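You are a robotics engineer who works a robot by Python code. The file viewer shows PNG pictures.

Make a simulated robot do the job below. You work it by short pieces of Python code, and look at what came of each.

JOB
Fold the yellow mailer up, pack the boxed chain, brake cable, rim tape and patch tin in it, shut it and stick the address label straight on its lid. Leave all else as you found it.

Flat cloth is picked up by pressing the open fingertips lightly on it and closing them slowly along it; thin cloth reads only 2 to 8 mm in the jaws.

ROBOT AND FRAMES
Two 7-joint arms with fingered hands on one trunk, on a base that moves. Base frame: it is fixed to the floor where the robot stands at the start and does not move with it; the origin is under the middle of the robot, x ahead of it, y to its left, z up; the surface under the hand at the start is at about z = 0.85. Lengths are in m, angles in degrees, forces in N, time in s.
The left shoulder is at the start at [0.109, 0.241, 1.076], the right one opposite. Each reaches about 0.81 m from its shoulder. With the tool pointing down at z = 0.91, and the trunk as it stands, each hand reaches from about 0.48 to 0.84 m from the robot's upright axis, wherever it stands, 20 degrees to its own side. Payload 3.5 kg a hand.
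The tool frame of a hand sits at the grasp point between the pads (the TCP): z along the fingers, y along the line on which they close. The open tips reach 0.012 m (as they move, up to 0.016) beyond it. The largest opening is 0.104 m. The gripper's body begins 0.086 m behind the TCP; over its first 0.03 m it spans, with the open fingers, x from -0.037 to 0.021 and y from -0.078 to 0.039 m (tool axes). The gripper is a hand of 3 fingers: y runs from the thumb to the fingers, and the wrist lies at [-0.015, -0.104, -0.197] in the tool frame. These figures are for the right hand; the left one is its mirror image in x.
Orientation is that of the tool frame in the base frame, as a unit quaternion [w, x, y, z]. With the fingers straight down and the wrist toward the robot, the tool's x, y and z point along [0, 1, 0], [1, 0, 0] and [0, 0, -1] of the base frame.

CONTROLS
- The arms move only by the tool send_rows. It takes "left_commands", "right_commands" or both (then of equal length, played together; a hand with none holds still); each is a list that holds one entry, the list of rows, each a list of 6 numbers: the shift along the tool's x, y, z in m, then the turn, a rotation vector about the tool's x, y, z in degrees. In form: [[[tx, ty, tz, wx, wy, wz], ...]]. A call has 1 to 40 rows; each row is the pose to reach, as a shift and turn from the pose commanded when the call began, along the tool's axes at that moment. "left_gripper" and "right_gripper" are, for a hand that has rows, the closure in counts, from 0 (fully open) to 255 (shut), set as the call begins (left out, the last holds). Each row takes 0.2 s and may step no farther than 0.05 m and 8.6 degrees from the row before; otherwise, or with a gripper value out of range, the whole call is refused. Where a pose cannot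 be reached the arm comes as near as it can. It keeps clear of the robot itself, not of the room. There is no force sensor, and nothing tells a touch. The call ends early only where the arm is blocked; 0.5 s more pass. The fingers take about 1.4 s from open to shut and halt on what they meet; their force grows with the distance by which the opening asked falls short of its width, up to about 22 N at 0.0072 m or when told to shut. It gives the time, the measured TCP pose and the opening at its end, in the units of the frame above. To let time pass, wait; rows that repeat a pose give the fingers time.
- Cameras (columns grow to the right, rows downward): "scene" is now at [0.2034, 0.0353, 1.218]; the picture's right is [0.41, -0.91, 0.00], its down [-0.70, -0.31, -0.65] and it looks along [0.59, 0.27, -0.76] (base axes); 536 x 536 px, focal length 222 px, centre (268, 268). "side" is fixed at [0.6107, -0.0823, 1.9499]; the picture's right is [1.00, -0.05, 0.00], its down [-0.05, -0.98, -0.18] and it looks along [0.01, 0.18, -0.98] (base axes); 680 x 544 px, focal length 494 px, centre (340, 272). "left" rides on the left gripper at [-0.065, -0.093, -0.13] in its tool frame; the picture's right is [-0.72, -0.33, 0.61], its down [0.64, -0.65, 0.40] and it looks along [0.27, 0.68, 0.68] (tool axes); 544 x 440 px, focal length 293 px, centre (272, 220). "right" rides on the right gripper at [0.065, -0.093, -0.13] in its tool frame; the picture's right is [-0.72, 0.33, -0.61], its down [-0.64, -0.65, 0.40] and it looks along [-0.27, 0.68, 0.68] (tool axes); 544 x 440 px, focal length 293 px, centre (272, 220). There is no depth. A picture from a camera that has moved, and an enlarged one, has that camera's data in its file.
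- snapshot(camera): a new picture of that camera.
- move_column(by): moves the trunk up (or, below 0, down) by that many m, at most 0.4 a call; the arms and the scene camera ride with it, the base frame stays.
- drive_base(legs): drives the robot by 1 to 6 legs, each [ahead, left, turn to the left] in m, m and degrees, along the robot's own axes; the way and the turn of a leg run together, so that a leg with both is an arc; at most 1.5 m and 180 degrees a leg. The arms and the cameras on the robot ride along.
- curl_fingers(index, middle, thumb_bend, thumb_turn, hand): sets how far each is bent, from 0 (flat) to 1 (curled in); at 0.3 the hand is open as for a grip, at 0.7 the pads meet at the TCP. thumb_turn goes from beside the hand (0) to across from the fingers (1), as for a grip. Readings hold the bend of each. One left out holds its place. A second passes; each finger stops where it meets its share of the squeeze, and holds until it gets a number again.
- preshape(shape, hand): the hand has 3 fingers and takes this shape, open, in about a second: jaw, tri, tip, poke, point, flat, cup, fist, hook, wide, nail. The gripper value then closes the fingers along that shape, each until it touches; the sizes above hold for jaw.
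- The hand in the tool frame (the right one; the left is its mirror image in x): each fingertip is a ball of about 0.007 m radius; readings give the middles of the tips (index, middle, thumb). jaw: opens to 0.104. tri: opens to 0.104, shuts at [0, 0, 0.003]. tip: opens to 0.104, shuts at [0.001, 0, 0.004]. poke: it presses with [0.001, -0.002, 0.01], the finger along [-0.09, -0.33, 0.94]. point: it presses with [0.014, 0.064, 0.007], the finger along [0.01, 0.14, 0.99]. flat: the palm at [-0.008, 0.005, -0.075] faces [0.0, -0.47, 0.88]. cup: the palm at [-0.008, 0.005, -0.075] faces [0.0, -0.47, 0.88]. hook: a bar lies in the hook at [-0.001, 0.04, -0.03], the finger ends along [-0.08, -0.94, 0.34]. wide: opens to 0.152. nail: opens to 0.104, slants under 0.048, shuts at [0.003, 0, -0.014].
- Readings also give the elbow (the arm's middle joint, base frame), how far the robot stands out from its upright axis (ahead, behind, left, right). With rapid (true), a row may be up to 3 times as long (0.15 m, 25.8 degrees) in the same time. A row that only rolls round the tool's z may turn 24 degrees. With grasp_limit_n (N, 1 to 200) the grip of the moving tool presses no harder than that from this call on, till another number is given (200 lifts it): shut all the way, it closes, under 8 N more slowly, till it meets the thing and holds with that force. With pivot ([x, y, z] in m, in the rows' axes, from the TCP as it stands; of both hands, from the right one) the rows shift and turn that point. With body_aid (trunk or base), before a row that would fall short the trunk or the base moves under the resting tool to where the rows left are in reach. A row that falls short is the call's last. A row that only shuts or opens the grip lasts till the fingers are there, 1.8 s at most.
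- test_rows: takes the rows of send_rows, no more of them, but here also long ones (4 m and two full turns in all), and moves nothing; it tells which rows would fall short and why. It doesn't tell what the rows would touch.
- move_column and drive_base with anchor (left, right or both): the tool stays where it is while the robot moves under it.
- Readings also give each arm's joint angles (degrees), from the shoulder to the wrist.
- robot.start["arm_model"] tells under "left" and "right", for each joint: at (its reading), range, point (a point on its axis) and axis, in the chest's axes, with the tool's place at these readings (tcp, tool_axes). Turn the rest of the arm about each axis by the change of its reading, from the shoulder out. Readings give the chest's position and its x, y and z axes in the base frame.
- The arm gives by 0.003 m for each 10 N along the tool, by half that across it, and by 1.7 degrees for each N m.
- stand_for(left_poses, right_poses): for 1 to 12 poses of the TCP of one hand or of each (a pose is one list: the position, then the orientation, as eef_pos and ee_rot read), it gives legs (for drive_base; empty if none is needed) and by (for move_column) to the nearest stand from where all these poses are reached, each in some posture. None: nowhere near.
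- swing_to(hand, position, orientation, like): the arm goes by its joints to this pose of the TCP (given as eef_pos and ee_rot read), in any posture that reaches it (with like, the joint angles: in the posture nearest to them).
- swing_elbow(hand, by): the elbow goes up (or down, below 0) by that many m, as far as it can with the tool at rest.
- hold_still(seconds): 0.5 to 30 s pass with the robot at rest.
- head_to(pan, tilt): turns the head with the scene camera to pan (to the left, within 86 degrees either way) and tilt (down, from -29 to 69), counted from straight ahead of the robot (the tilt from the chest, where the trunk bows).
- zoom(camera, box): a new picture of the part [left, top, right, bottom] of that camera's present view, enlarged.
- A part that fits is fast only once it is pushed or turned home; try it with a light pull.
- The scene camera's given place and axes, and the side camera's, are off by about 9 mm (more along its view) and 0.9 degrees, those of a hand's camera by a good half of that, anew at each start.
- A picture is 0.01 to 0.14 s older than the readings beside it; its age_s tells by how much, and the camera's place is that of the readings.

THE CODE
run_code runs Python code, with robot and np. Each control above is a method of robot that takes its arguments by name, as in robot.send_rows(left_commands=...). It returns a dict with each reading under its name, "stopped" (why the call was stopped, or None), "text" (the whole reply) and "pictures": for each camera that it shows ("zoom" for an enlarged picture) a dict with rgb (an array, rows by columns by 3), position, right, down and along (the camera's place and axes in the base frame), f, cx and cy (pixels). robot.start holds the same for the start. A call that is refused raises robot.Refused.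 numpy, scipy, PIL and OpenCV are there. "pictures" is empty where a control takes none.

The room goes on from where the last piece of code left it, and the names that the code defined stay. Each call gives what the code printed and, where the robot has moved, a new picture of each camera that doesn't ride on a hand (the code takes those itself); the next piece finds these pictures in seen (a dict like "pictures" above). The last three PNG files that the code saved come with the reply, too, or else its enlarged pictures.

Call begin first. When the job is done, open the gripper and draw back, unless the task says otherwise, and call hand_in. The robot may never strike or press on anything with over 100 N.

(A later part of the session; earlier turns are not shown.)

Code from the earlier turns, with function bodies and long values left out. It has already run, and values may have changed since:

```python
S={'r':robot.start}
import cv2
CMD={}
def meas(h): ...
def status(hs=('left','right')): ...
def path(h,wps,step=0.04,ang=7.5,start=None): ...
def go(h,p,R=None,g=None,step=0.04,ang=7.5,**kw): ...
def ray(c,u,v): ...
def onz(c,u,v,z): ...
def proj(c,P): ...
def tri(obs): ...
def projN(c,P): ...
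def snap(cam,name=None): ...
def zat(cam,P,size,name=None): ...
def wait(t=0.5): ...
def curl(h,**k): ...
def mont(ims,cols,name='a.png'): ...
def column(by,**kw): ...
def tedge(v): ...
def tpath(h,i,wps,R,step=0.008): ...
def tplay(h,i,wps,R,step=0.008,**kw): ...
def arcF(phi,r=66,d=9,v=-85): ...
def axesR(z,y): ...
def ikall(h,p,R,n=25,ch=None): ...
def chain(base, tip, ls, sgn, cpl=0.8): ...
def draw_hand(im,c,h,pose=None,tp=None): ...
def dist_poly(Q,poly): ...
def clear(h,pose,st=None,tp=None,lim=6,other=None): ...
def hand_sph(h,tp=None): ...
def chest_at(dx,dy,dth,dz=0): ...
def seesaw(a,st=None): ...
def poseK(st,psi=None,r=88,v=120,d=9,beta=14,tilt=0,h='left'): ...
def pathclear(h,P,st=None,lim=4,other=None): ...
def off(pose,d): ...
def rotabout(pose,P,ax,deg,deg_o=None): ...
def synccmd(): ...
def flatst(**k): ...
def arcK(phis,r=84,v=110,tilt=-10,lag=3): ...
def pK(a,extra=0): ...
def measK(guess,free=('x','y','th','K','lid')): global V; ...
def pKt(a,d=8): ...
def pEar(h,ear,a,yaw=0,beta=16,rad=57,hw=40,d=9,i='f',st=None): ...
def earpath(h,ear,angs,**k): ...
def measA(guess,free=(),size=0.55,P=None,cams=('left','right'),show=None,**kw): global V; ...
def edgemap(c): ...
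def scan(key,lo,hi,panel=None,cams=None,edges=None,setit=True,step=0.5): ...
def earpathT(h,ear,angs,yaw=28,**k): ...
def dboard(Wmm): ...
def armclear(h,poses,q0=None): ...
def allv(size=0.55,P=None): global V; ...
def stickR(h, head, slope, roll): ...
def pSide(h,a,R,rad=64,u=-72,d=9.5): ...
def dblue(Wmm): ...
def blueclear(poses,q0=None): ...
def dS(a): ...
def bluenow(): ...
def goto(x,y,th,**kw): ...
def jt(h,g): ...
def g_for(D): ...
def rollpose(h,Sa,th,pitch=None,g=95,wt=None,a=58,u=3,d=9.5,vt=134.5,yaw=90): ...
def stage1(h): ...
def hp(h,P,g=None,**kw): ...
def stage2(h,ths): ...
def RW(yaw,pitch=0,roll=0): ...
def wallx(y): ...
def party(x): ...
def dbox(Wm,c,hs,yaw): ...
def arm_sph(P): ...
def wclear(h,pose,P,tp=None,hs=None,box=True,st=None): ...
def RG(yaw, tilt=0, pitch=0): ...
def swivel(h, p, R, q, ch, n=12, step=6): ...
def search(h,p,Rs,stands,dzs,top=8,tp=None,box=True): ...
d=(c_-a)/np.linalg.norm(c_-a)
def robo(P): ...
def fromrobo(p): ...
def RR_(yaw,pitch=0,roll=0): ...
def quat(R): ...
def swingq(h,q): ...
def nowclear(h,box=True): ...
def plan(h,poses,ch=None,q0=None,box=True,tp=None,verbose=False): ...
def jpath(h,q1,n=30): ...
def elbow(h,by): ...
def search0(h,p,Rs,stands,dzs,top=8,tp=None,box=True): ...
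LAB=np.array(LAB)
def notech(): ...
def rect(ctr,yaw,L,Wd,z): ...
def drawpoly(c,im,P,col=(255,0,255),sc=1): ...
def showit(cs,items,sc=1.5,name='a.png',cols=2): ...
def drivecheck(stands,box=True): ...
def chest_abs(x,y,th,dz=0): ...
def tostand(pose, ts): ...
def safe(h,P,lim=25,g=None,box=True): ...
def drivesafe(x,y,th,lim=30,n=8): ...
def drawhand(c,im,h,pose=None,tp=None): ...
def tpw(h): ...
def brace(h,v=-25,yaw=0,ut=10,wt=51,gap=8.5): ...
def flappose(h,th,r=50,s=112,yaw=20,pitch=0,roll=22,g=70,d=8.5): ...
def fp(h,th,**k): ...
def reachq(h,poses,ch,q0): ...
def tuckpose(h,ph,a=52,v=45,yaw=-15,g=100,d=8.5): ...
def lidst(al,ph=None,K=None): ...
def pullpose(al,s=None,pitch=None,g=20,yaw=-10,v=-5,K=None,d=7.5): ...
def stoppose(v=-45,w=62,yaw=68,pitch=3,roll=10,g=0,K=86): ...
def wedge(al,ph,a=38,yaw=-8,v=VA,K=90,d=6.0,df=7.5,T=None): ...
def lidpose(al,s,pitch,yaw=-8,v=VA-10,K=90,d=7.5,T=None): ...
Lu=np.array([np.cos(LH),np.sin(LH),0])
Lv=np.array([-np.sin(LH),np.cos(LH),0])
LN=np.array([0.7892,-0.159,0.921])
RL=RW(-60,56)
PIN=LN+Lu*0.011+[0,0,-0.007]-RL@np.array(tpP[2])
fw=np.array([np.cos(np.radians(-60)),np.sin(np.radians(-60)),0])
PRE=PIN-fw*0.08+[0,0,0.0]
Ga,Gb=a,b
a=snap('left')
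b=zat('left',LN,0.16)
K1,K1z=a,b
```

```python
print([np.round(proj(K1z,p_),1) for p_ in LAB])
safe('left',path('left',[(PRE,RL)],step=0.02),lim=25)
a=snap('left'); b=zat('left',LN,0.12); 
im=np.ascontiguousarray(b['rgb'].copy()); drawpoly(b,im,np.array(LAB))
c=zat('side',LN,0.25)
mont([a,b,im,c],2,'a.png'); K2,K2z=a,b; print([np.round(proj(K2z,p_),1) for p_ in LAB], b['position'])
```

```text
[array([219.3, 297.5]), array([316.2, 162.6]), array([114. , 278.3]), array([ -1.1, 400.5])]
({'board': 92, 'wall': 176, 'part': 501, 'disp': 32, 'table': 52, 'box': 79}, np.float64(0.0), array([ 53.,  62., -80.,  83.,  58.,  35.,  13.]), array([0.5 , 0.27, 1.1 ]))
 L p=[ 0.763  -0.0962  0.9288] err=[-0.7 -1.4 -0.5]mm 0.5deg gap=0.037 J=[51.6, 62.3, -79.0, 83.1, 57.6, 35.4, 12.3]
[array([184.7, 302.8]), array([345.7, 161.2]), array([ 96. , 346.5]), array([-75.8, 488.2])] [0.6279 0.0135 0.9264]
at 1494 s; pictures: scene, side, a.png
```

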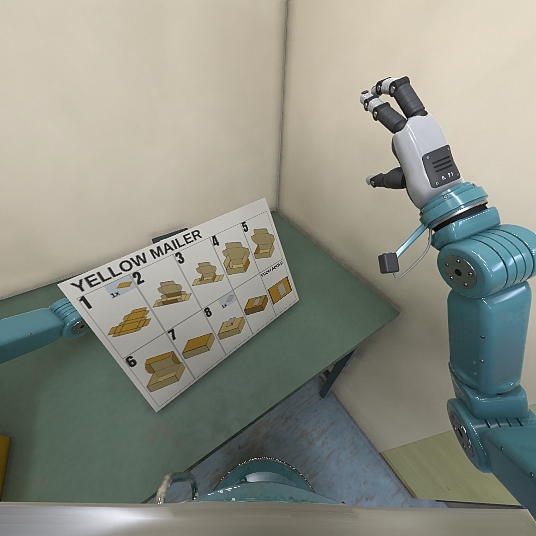

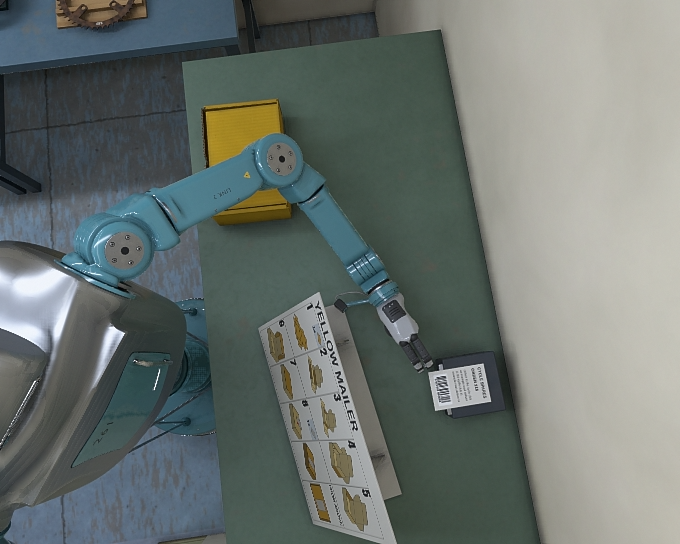

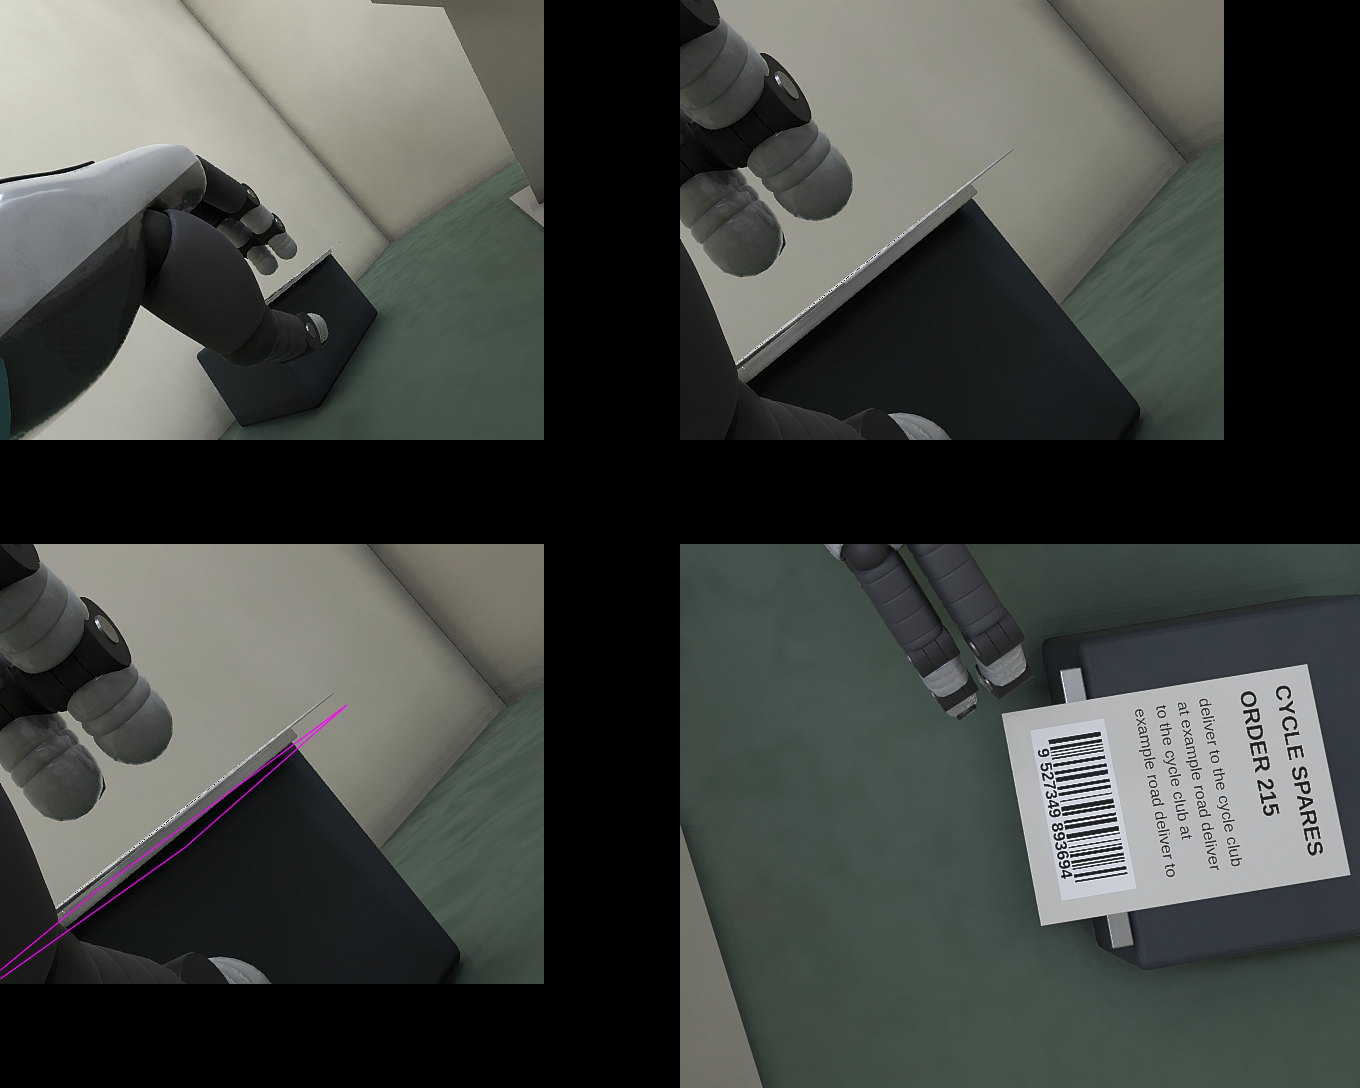

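```python
K2s=c
nr=tri([(K1z,310,156),(K2z,333,149),(K2s,361,381)]); nl=tri([(K1z,210,288),(K2s,322,169)]); print(nr,nl)
zl=0.9255
for nm,uv in (('nl',(322,169)),('nr',(361,381)),('fr',(670,331)),('fl',(627,121)),('barL',(380,126)),('barR',(433,404)),('dispL',(398,100)),('dispR',(460,424))): print(nm,onz(K2s,*uv,zl))
print('tips',[np.round(meas('left')[0]+meas('left')[1]@np.array(t),4) for t in S['r']['left_fingertips']])
im=np.ascontiguousarray(K2z['rgb'].copy()); im2=np.ascontiguousarray(K2s['rgb'].copy())
for c_,i_ in ((K2z,im),(K2s,im2)):
    for t in S['r']['left_fingertips']:
        q=meas('left')[0]+meas('left')[1]@np.array(t); uv,w=projN(c_,q); cv2.circle(i_,(int(uv[0]),int(uv[1])),int(0.007*c_['f']/w),(255,0,255),1,cv2.LINE_AA)
mont([im,im2],2,'a.png')
```

```text
(array([ 0.7928, -0.1962,  0.9249]), [array([-1.7, -1.3]), array([2. , 1.5]), array([-0.3, -0.1])]) (array([ 0.785 , -0.1203,  0.9234]), [array([ 0.2, -0.1]), array([ 0.1, -0.1])])
nl [ 0.7846 -0.1203  0.9255]
nr [ 0.7928 -0.1962  0.9255]
fr [ 0.9066 -0.184   0.9255]
fl [ 0.8983 -0.1084  0.9255]
barL [ 0.8072 -0.1058  0.9255]
barR [ 0.8183 -0.2055  0.9255]
dispL [ 0.8146 -0.0967  0.9255]
dispR [ 0.8274 -0.213   0.9255]
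tips [array([ 0.7648, -0.1115,  0.9429]), array([ 0.7797, -0.1033,  0.9427]), array([ 0.7556, -0.0834,  0.9013])]
at 1494 s; pictures: a.png
```

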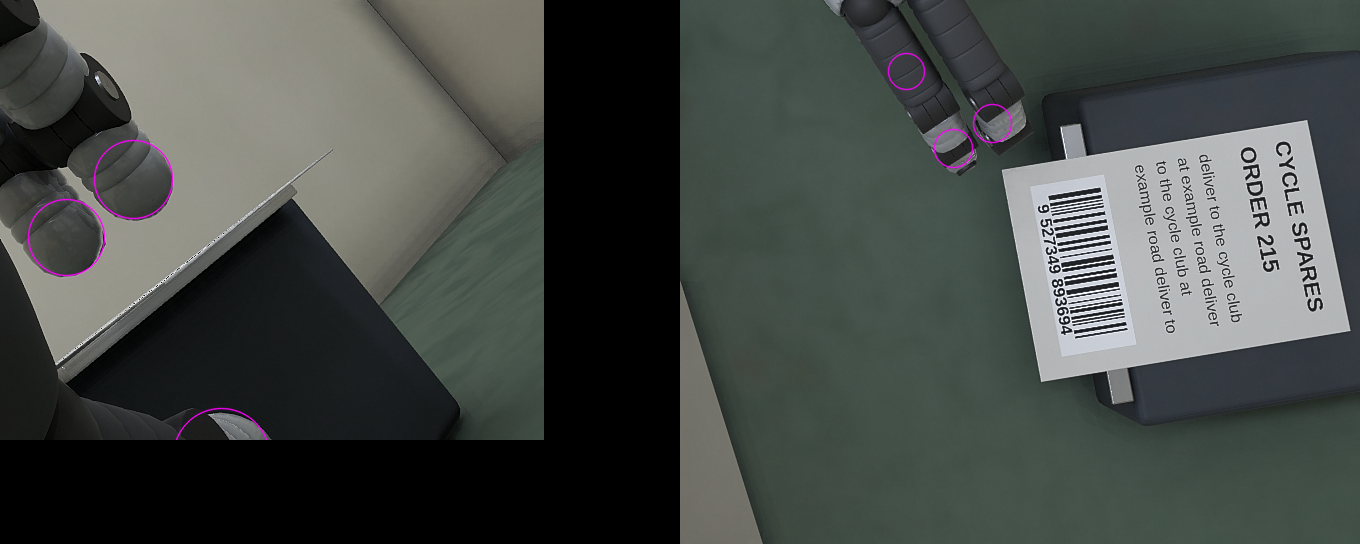

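```python
go('left',PRE+[-0.008,0.012,0.004],RL,quiet=True)
curl('left',index=0.75,middle=0.75)
curl('left',thumb_bend=0.6)
def wtips(h): 
    p,R=meas(h); return np.array([p+R@np.array(t) for t in S['r'][h+'_fingertips']])
T=wtips('left'); print(T)
b=zat('left',T.mean(0)-fw*0.015,0.11); im=np.ascontiguousarray(b['rgb'].copy())
zp=T[2,2]+0.007
for dz,col in ((0,(255,0,255)),):
    c0=np.r_[T[2,:2],zp]; 
    L_=np.array([c0-Lu*0.011+Lv*0.038,c0-Lu*0.011-Lv*0.038,c0+Lu*0.1-Lv*0.038,c0+Lu*0.1+Lv*0.038]); drawpoly(b,im,L_,col)
    drawpoly(b,im,np.array([c0,c0-fw*0.06]),(0,255,255))
mont([b,im],2,'a.png'); print(b['position'])
```

```text
left [0.75, 0.75, 0.57, 1.0] [[-0.005, -0.0039, -0.0042], [0.0112, -0.0027, -0.0062], [0.0001, -0.0311, 0.0028]]
left [0.75, 0.75, 0.59, 1.0] [[-0.005, -0.0039, -0.0042], [0.0112, -0.0027, -0.0062], [-0.0001, -0.0224, 0.0036]]
[[ 0.7466 -0.081   0.9307]
 [ 0.7601 -0.072   0.9327]
 [ 0.7489 -0.0753  0.911 ]]
[0.6197 0.0239 0.9301]
at 1497 s; pictures: scene, side, a.png
```

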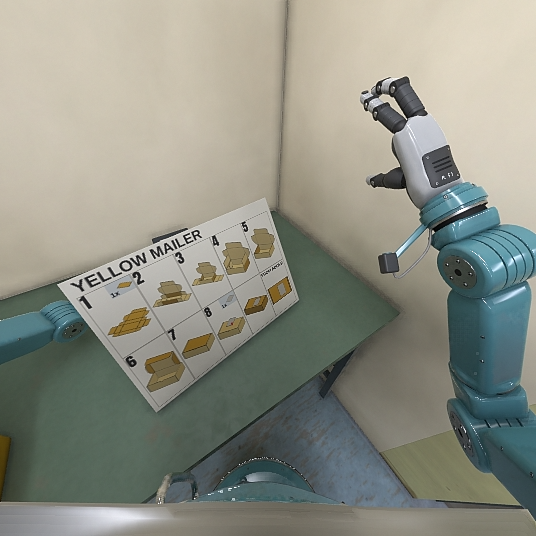

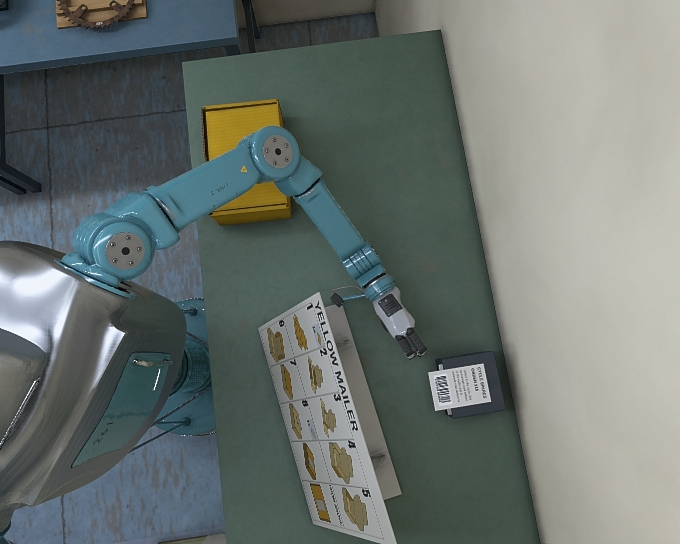

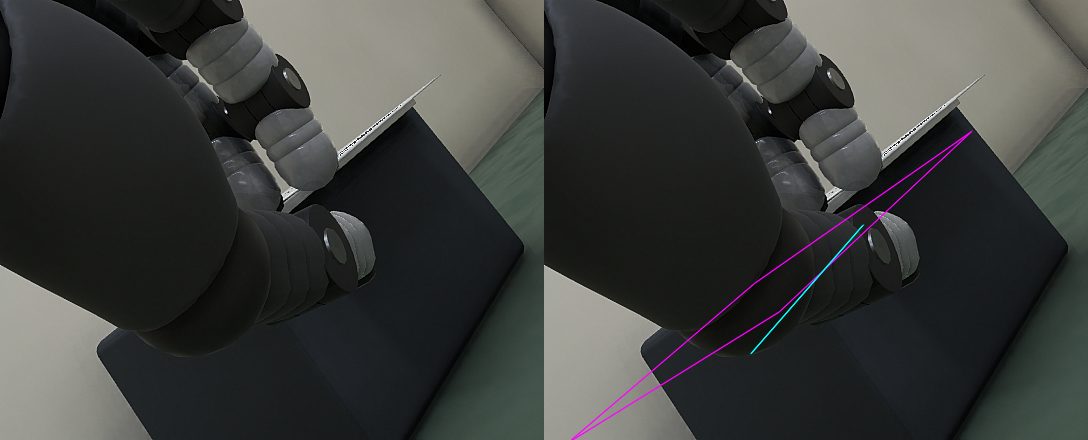

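```python
p,R=meas('left')
def ontoolx(c,u,v,x):
    o,d=ray(c,u,v); o=R.T@(o-p); d=R.T@d; return o+d*(x-o[0])/d[0]
for x in (-0.007,-0.009): print('distal cap',ontoolx(b,336,243,x))
for nm,uv in (('tip far',(373,250)),('tip top',(345,212)),('disc top',(318,205)),('disc bot',(352,290)),('link top',(265,210)),('link bot',(270,322)),('mid top',(240,215)),('mid bot',(190,356))): print(nm,ontoolx(b,*uv,0.0))
print(chain((0.004,-0.034,-0.092),np.array(S['r']['left_fingertips'][2]),(0.048,0.029,0.022),-1,1.3))
c=zat('side',meas('right')[0]+meas('right')[1]@np.array([0,-0.02,-0.05]),0.25); d=zat('scene',meas('right')[0]+meas('right')[1]@np.array([0,-0.02,-0.05]),0.22)
mont([c,d],2,'a.png')
```

```text
distal cap [-0.007  -0.028  -0.0111]
distal cap [-0.009  -0.0303 -0.0155]
tip far [ 0.     -0.0179  0.022 ]
tip top [ 0.     -0.0087  0.0166]
disc top [-0.     -0.0101  0.004 ]
disc bot [ 0.     -0.0316  0.0019]
link top [ 0.     -0.018  -0.0199]
link bot [ 0.    -0.043 -0.032]
mid top [ 0.     -0.0217 -0.0295]
mid bot [-0.     -0.0507 -0.054 ]
[array([ 0.004, -0.034, -0.092]), array([ 0.002 , -0.0381, -0.0442]), array([ 0.0008, -0.0331, -0.0156]), array([-0.0001, -0.0224,  0.0036])]
Traceback (most recent call last):
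  File "code216", line 7, in <module>
    c=zat('side',meas('right')[0]+meas('right')[1]@np.array([0,-0.02,-0.05]),0.25); d=zat('scene',meas('right')[0]+meas('right')[1]@np.array([0,-0.02,-0.05]),0.22)
  File "code16", line 17, in zat
    return zoom(cam,box,name)
  File "code15", line 9, in zoom
    p=dict(robot.zoom(camera=cam,box=[int(b) for b in box])['pictures']['zoom']); p['cam']=cam
           ~~~~~~~~~~^^^^^^^^^^^^^^^^^^^^^^^^^^^^^^^^^^^^^^
Refused: 588 is not a number from 0 to 544
at 1497 s; pictures: none, as the robot has not moved
```

```python
RL=RW(-60,64)
curl('left',thumb_bend=0.5)
curl('left',index=0.7,middle=0.7)
P=path('left',[(PRE+[-0.004,0.02,0.006],RL)],step=0.02,ang=4); print(plan('left',P)); hp('left',P)
curl('left',index=0.73,middle=0.745)
T=wtips('left'); print(T, (T-T[2])@fw, nowclear('left'))
```

```text
left [0.75, 0.75, 0.58, 1.0] [[-0.005, -0.0039, -0.0042], [0.0112, -0.0027, -0.0062], [0.0, -0.0332, 0.0029]]
left [0.7, 0.7, 0.55, 1.0] [[-0.0064, 0.0069, 0.0045], [0.0114, 0.0069, 0.0027], [0.0002, -0.0338, 0.0031]]
({'board': 105, 'wall': 182, 'part': 524, 'disp': 41, 'table': 27, 'box': 59}, np.float64(0.0), array([ 48.,  62., -78.,  79.,  57.,  47.,  13.]), array([0.49, 0.27, 1.09]))
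 L p=[ 0.7578 -0.0749  0.9353] err=[-1.9 -0.1  0. ]mm 0.4deg gap=0.0267 J=[47.6, 62.0, -77.9, 79.2, 56.5, 47.7, 12.9]
left [0.73, 0.74, 0.55, 1.0] [[-0.0058, -0.0002, -0.0007], [0.0114, -0.0005, -0.0031], [0.0002, -0.0338, 0.0031]]
[[ 0.7524 -0.0771  0.9351]
 [ 0.7661 -0.0665  0.9359]
 [ 0.752  -0.0644  0.9032]] [0.0112 0.0088 0.    ] ({'board': 112, 'wall': 186, 'part': 534, 'disp': 49, 'table': 26, 'box': 58}, array([0.491, 0.274, 1.094]))
at 1503 s; pictures: scene, side
```

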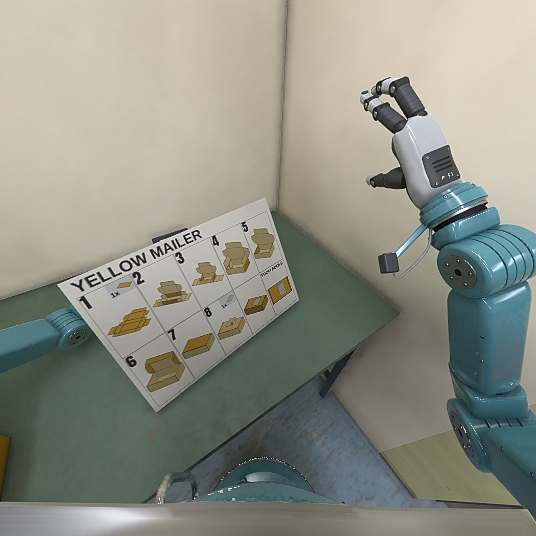

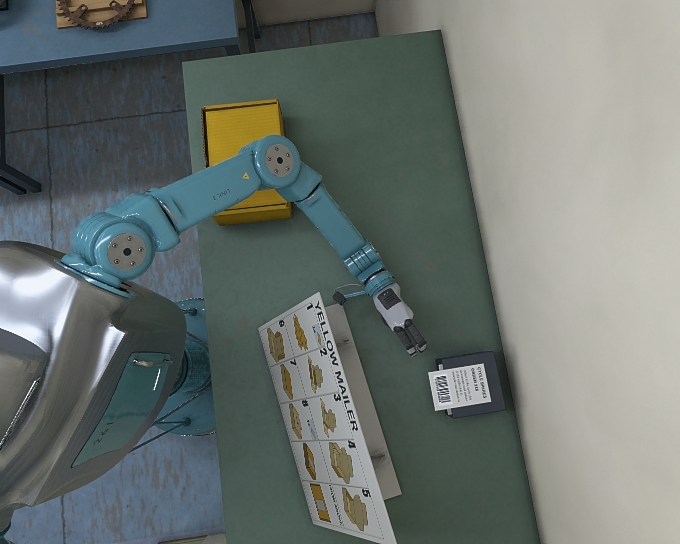

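```python
curl('left',index=0.745,middle=0.76)
NLc=np.array([0.7848,-0.1203,0.925])
tp=np.array(S['r']['left_fingertips']); Tw=tp@RL.T; print(Tw)
zf=Tw[:2,2].mean()                       # finger centre height rel. TCP
yth=(zf-0.0143+0.003*np.cos(np.radians(64)))/np.sin(np.radians(64)); thC=np.array([0,yth,0.003]); print('thumb closed',thC,RL@thC, (Tw[:2]-RL@thC)@fw)
tgt=NLc+Lu*0.011-Lv*0.013+[0,0,-0.0072]
PIN=tgt-RL@thC; print(PIN)
A1=PIN+[0,0,0.007]-fw*0.03
P=path('left',[(A1,RL)],step=0.015); print(plan('left',P)); hp('left',P)
def look(nm='a.png',sz=0.12):
    T=wtips('left'); a=zat('left',T.mean(0),sz); b=zat('side',T.mean(0)+Lu*0.03,0.2); ims=[]
    for c_ in (a,b):
        i_=np.ascontiguousarray(c_['rgb'].copy())
        for q in T:
            uv,w=projN(c_,q); cv2.circle(i_,(int(uv[0]),int(uv[1])),int(0.007*c_['f']/w),(255,0,255),1,cv2.LINE_AA)
        ims.append(i_)
    mont(ims,2,nm); print('tips a,b,z',np.round(np.c_[(T-NLc)@Lu,-(T-NLc)@Lv,T[:,2]-NLc[2]]*1000,1).tolist()); return a,b
a,b=look()
```

```text
left [0.74, 0.76, 0.55, 1.0] [[-0.0059, -0.0014, -0.0006], [0.0101, -0.0038, -0.0074], [0.0002, -0.0338, 0.0031]]
[[-0.0057 -0.002  -0.001 ]
 [ 0.0046  0.0123 -0.0002]
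 [-0.0058  0.0105 -0.0317]]
thumb closed [ 0.     -0.0151  0.003 ] [-0.002   0.0034 -0.0149] [ 0.0028 -0.0044]
[ 0.7991 -0.1354  0.9327]
({'board': 108, 'wall': 165, 'part': 497, 'disp': 23, 'table': 28, 'box': 64}, np.float64(0.0), array([ 52.,  56., -78.,  73.,  55.,  44.,  16.]), array([0.51, 0.24, 1.08]))
 L p=[ 0.7835 -0.1117  0.9404] err=[-0.6 -2.2  0.7]mm 0.3deg gap=0.0174 J=[52.9, 55.5, -79.9, 72.5, 55.8, 45.1, 15.0]
tips a,b,z [[-6.2, -7.4, 14.4], [5.5, -20.4, 15.2], [-5.0, -19.6, -16.4]]
at 1505 s; pictures: scene, side, a.png
```

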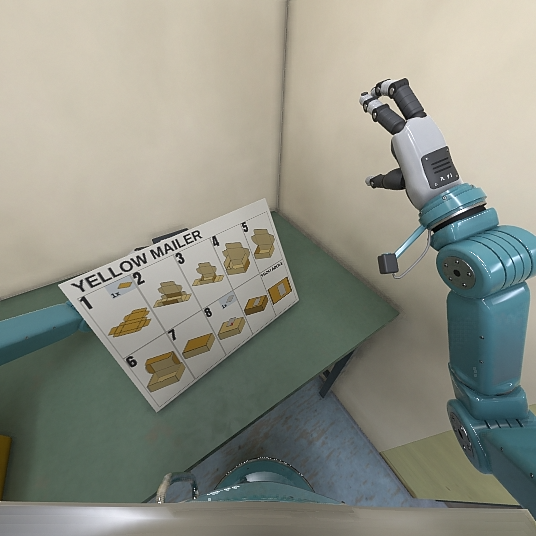

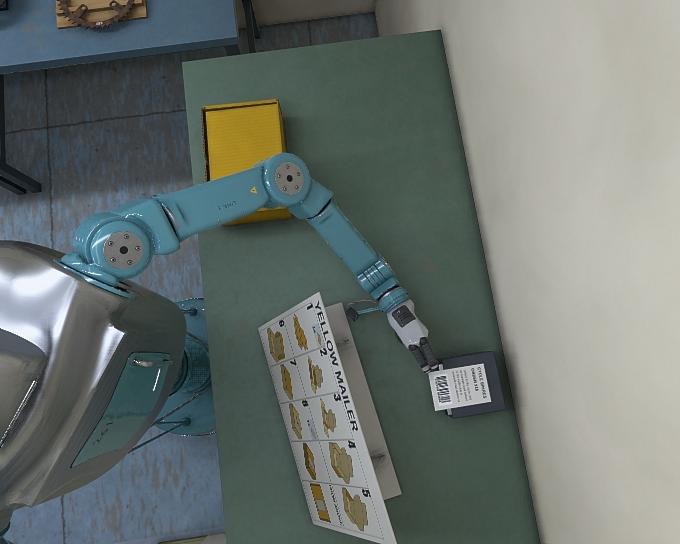

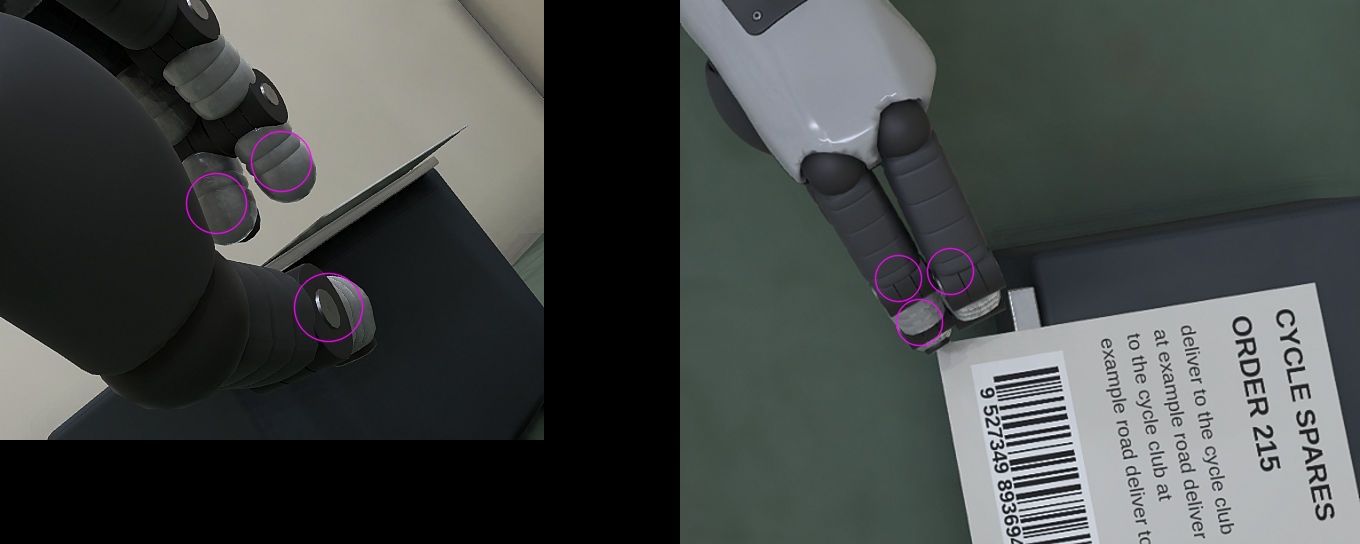

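```python
wait(0.5); print(meas('left')[0]-CMD['left'][0], S['r']['left_fingertips'])
A2=PIN+[0,0,0.007]
P=path('left',[(A2,RL)],step=0.008); hp('left',P); wait(0.5); status()
a,b=look()
```

```text
[-0.0008 -0.0019  0.0008] [[-0.0059, -0.0014, -0.0006], [0.0101, -0.0038, -0.0074], [0.0002, -0.0338, 0.0031]]
 L p=[ 0.7977 -0.1357  0.9383] err=[-1.4 -0.3 -1.4]mm 0.2deg gap=0.0174 J=[55.1, 50.5, -79.9, 67.1, 54.4, 43.7, 16.8]
 L p=[ 0.7978 -0.1358  0.9386] err=[-1.3 -0.4 -1.1]mm 0.3deg gap=0.0174 J=[55.2, 50.5, -79.8, 67.1, 54.4, 43.7, 16.7]
 R p=[ 0.4964 -0.4641  1.2719] err=[0.9 0.3 0. ]mm 0.1deg gap=0.0982 J=[32.1, 20.8, -9.0, 136.3, 17.1, -36.4, -0.5]
tips a,b,z [[5.4, 18.2, 12.6], [17.1, 5.1, 13.4], [6.6, 5.8, -18.2]]
at 1507 s; pictures: scene, side, a.png
```

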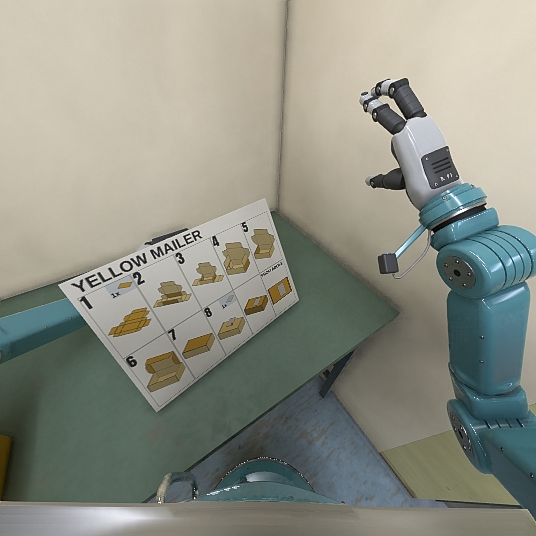

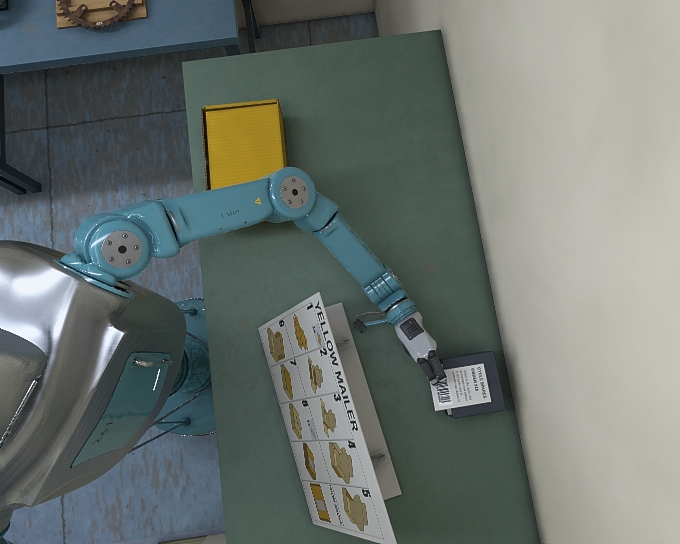

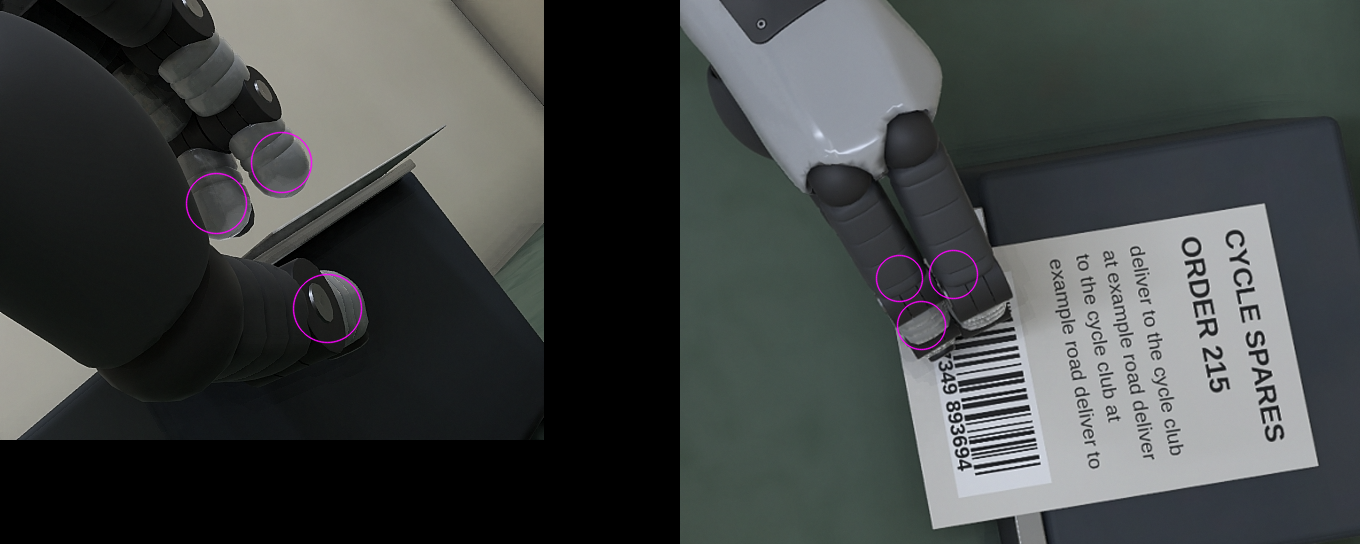

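```python
A3=PIN+fw*0.002+[0.001,0,0.0015]
hp('left',path('left',[(A3,RL)],step=0.003),grasp_limit_n=9); wait(0.5)
curl('left',thumb_bend=0.61)
a,b=look()
```

```text
L p=[ 0.802  -0.1377  0.9337] err=[ 0.9 -0.5 -0.5]mm 0.4deg gap=0.0174 J=[55.3, 49.3, -80.2, 64.8, 53.7, 44.6, 17.7]
left [0.74, 0.76, 0.62, 1.0] [[-0.0047, -0.0019, -0.0026], [0.0103, -0.0032, -0.0073], [0.0005, -0.0214, 0.004]]
tips a,b,z [[9.9, 18.3, 8.2], [21.7, 7.8, 9.1], [13.7, 13.9, -12.2]]
at 1510 s; pictures: scene, side, a.png
```

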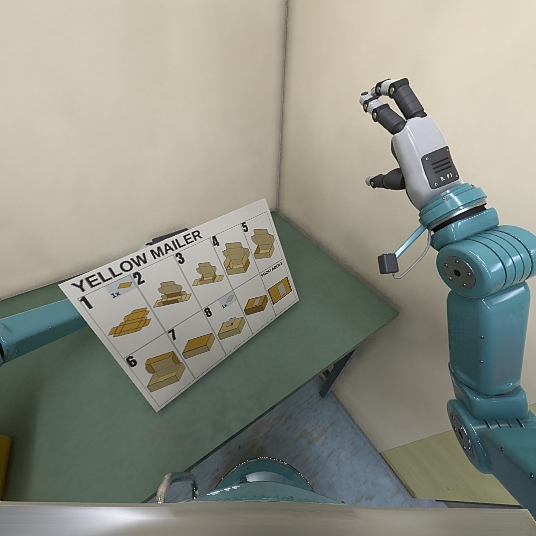

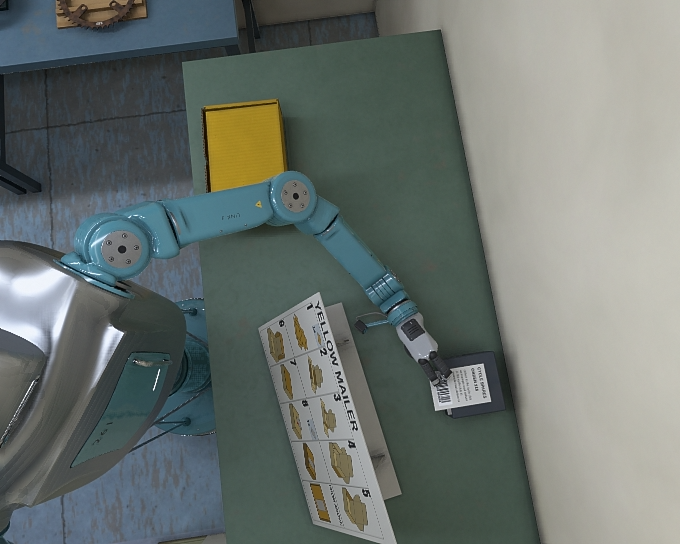

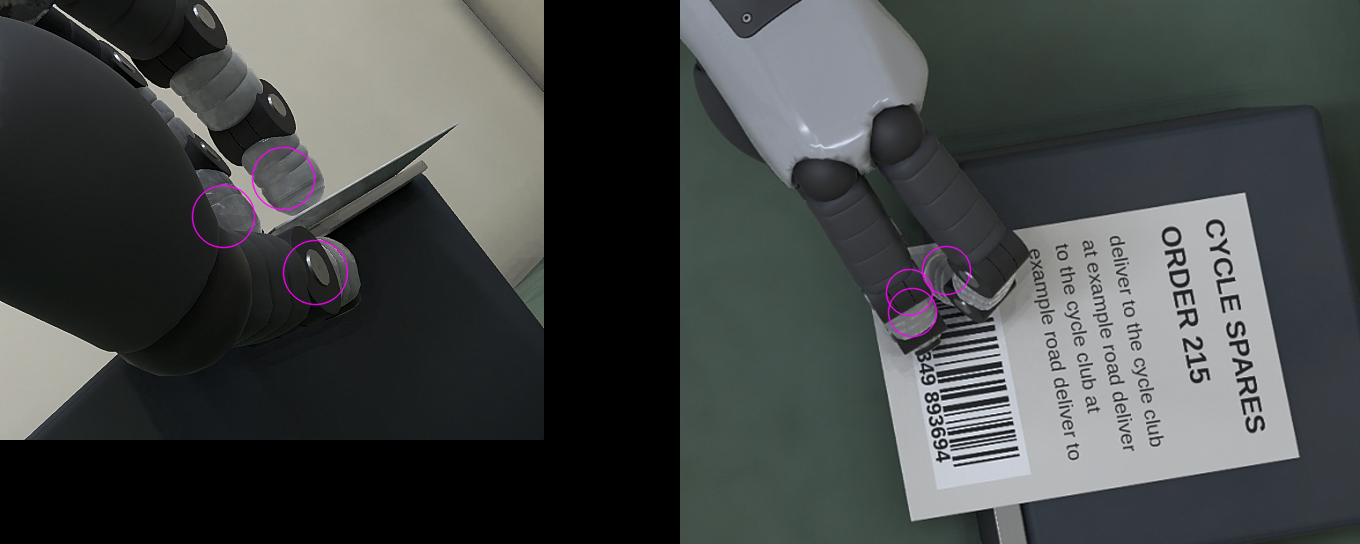

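```python
A4=A3-Lu*0.003
hp('left',path('left',[(A3+[0,0,0.002],RL),(A4+[0,0,0.002],RL),(A4+[0,0,0.0003],RL)],step=0.003)); wait(0.5)
print(np.round(np.c_[(wtips('left')-NLc)@Lu,-(wtips('left')-NLc)@Lv,wtips('left')[:,2]-NLc[2]]*1000,1).tolist())
curl('left',thumb_bend=0.7)
status()
a,b=look()
```

```text
L p=[ 0.797  -0.1371  0.9333] err=[-1.1  0.4 -1.2]mm 0.3deg gap=0.0061 J=[54.7, 49.6, -79.7, 65.9, 54.0, 44.2, 16.8]
[[4.7, 17.0, 7.7], [15.6, 4.0, 7.5], [8.4, 13.2, -12.2]]
left [0.74, 0.76, 0.7, 1.0] [[-0.0062, -0.0011, -0.0012], [0.0094, -0.0023, -0.0083], [0.0024, -0.0137, 0.0032]]
 L p=[ 0.7961 -0.137   0.9338] err=[-2.   0.5 -0.7]mm 0.5deg gap=0.0005 J=[54.6, 49.6, -79.7, 65.8, 54.0, 44.4, 16.7]
 R p=[ 0.4963 -0.464   1.272 ] err=[0.8 0.4 0.1]mm 0.1deg gap=0.0982 J=[32.1, 20.8, -9.0, 136.3, 17.1, -36.4, -0.5]
tips a,b,z [[3.1, 18.9, 8.3], [14.6, 6.3, 10.3], [10.4, 14.1, -4.9]]
at 1514 s; pictures: scene, side, a.png
```

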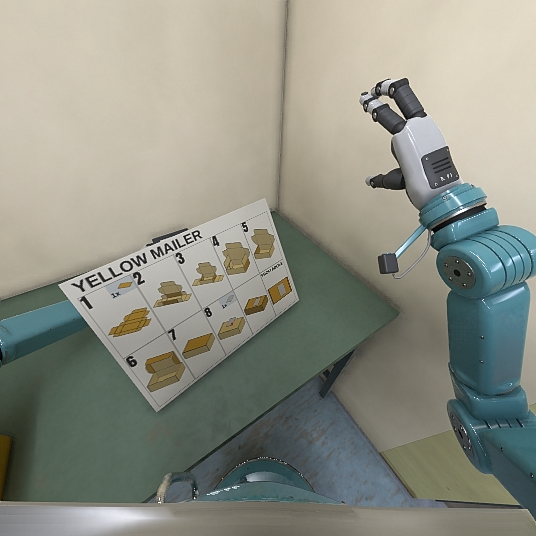

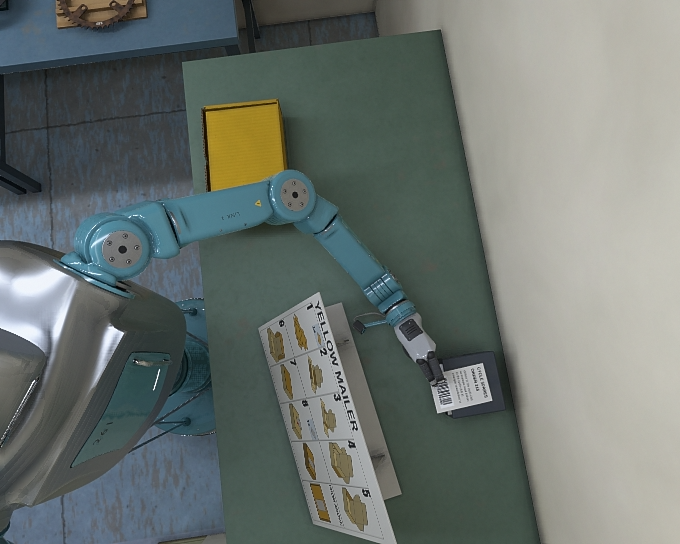

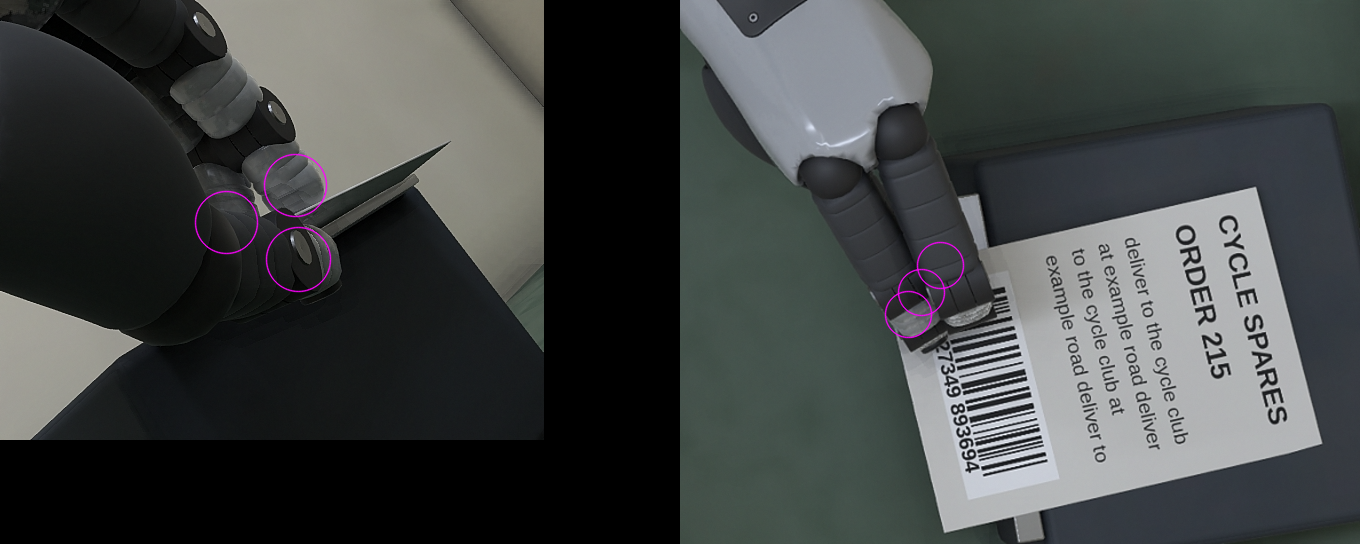

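```python
hp('left',path('left',[(CMD['left'][0]+[0,0,0.012],RL)],step=0.002)); wait(0.5)
print(S['r']['left_fingertips'],S['r']['left_finger_gap'])
a,b=look(sz=0.2)
```

```text
L p=[ 0.7982 -0.1378  0.9454] err=[ 0.1 -0.3 -1.1]mm 0.2deg gap=0.0001 J=[55.1, 51.2, -78.9, 69.0, 54.6, 42.1, 16.2]
[[-0.0052, -0.0001, -0.0018], [0.0094, -0.0008, -0.0071], [0.0013, -0.0109, 0.0036]] 0.0001
tips a,b,z [[5.8, 19.4, 21.0], [17.1, 8.9, 22.7], [11.8, 16.9, 8.9]]
at 1516 s; pictures: scene, side, a.png
```

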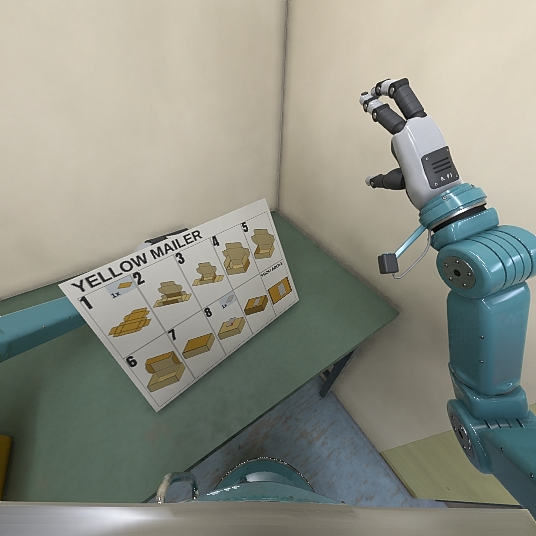

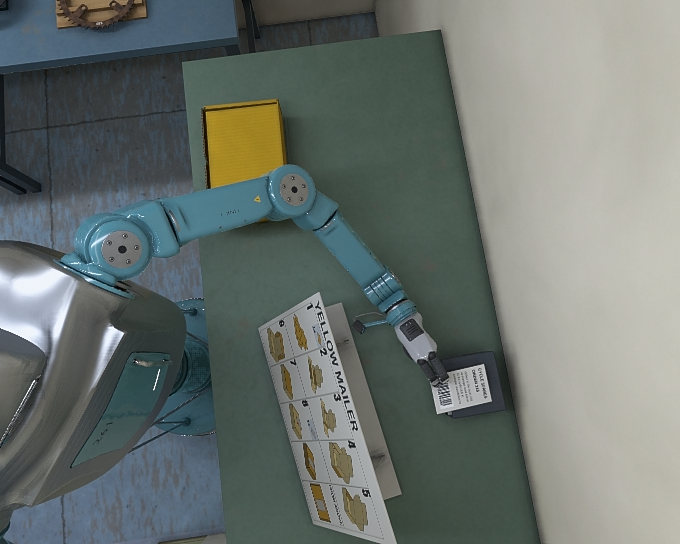

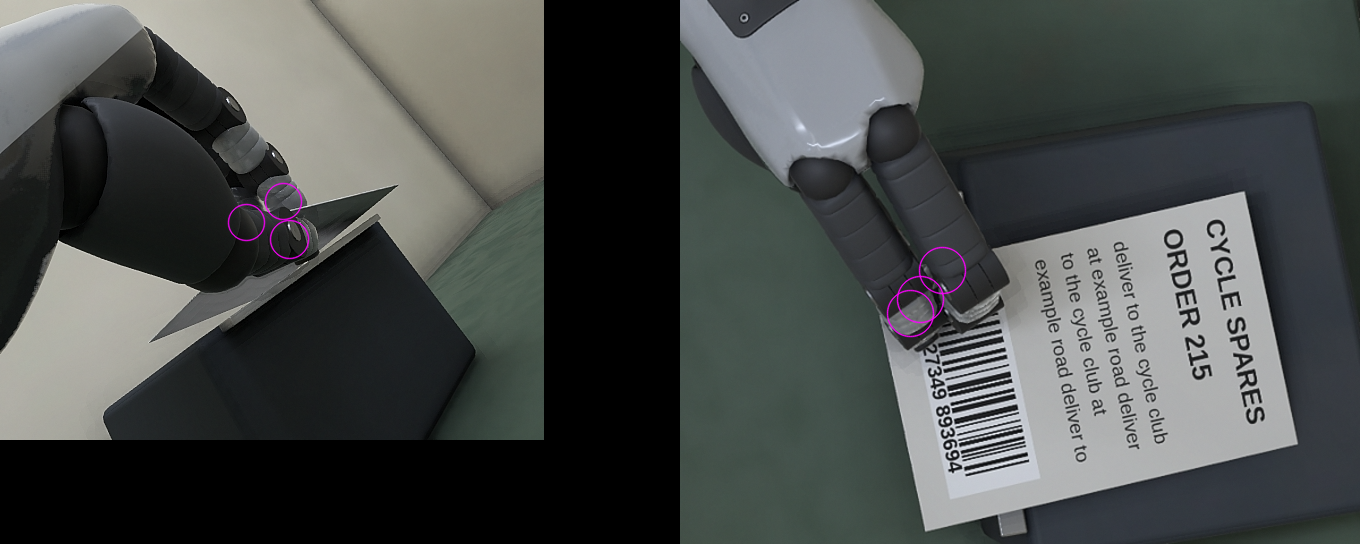

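```python
hp('left',path('left',[(CMD['left'][0]+[0,0,0.025],RL)],step=0.004)); wait(1.0)
print(S['r']['left_fingertips'],S['r']['left_finger_gap'],S['r']['left_bend'])
a,b=look(sz=0.2)
```

```text
L p=[ 0.7983 -0.1367  0.9723] err=[0.2 0.8 0.8]mm 0.2deg gap=0.0001 J=[56.3, 54.2, -77.3, 74.2, 55.5, 38.3, 15.6]
[[-0.0048, -0.0008, -0.0004], [0.0094, -0.0008, -0.0071], [0.0006, -0.0099, 0.004]] 0.0001 [0.74, 0.75, 0.7, 1.0]
tips a,b,z [[6.6, 19.3, 46.5], [17.2, 8.1, 49.4], [11.5, 17.1, 36.3]]
at 1519 s; pictures: scene, side, a.png
```

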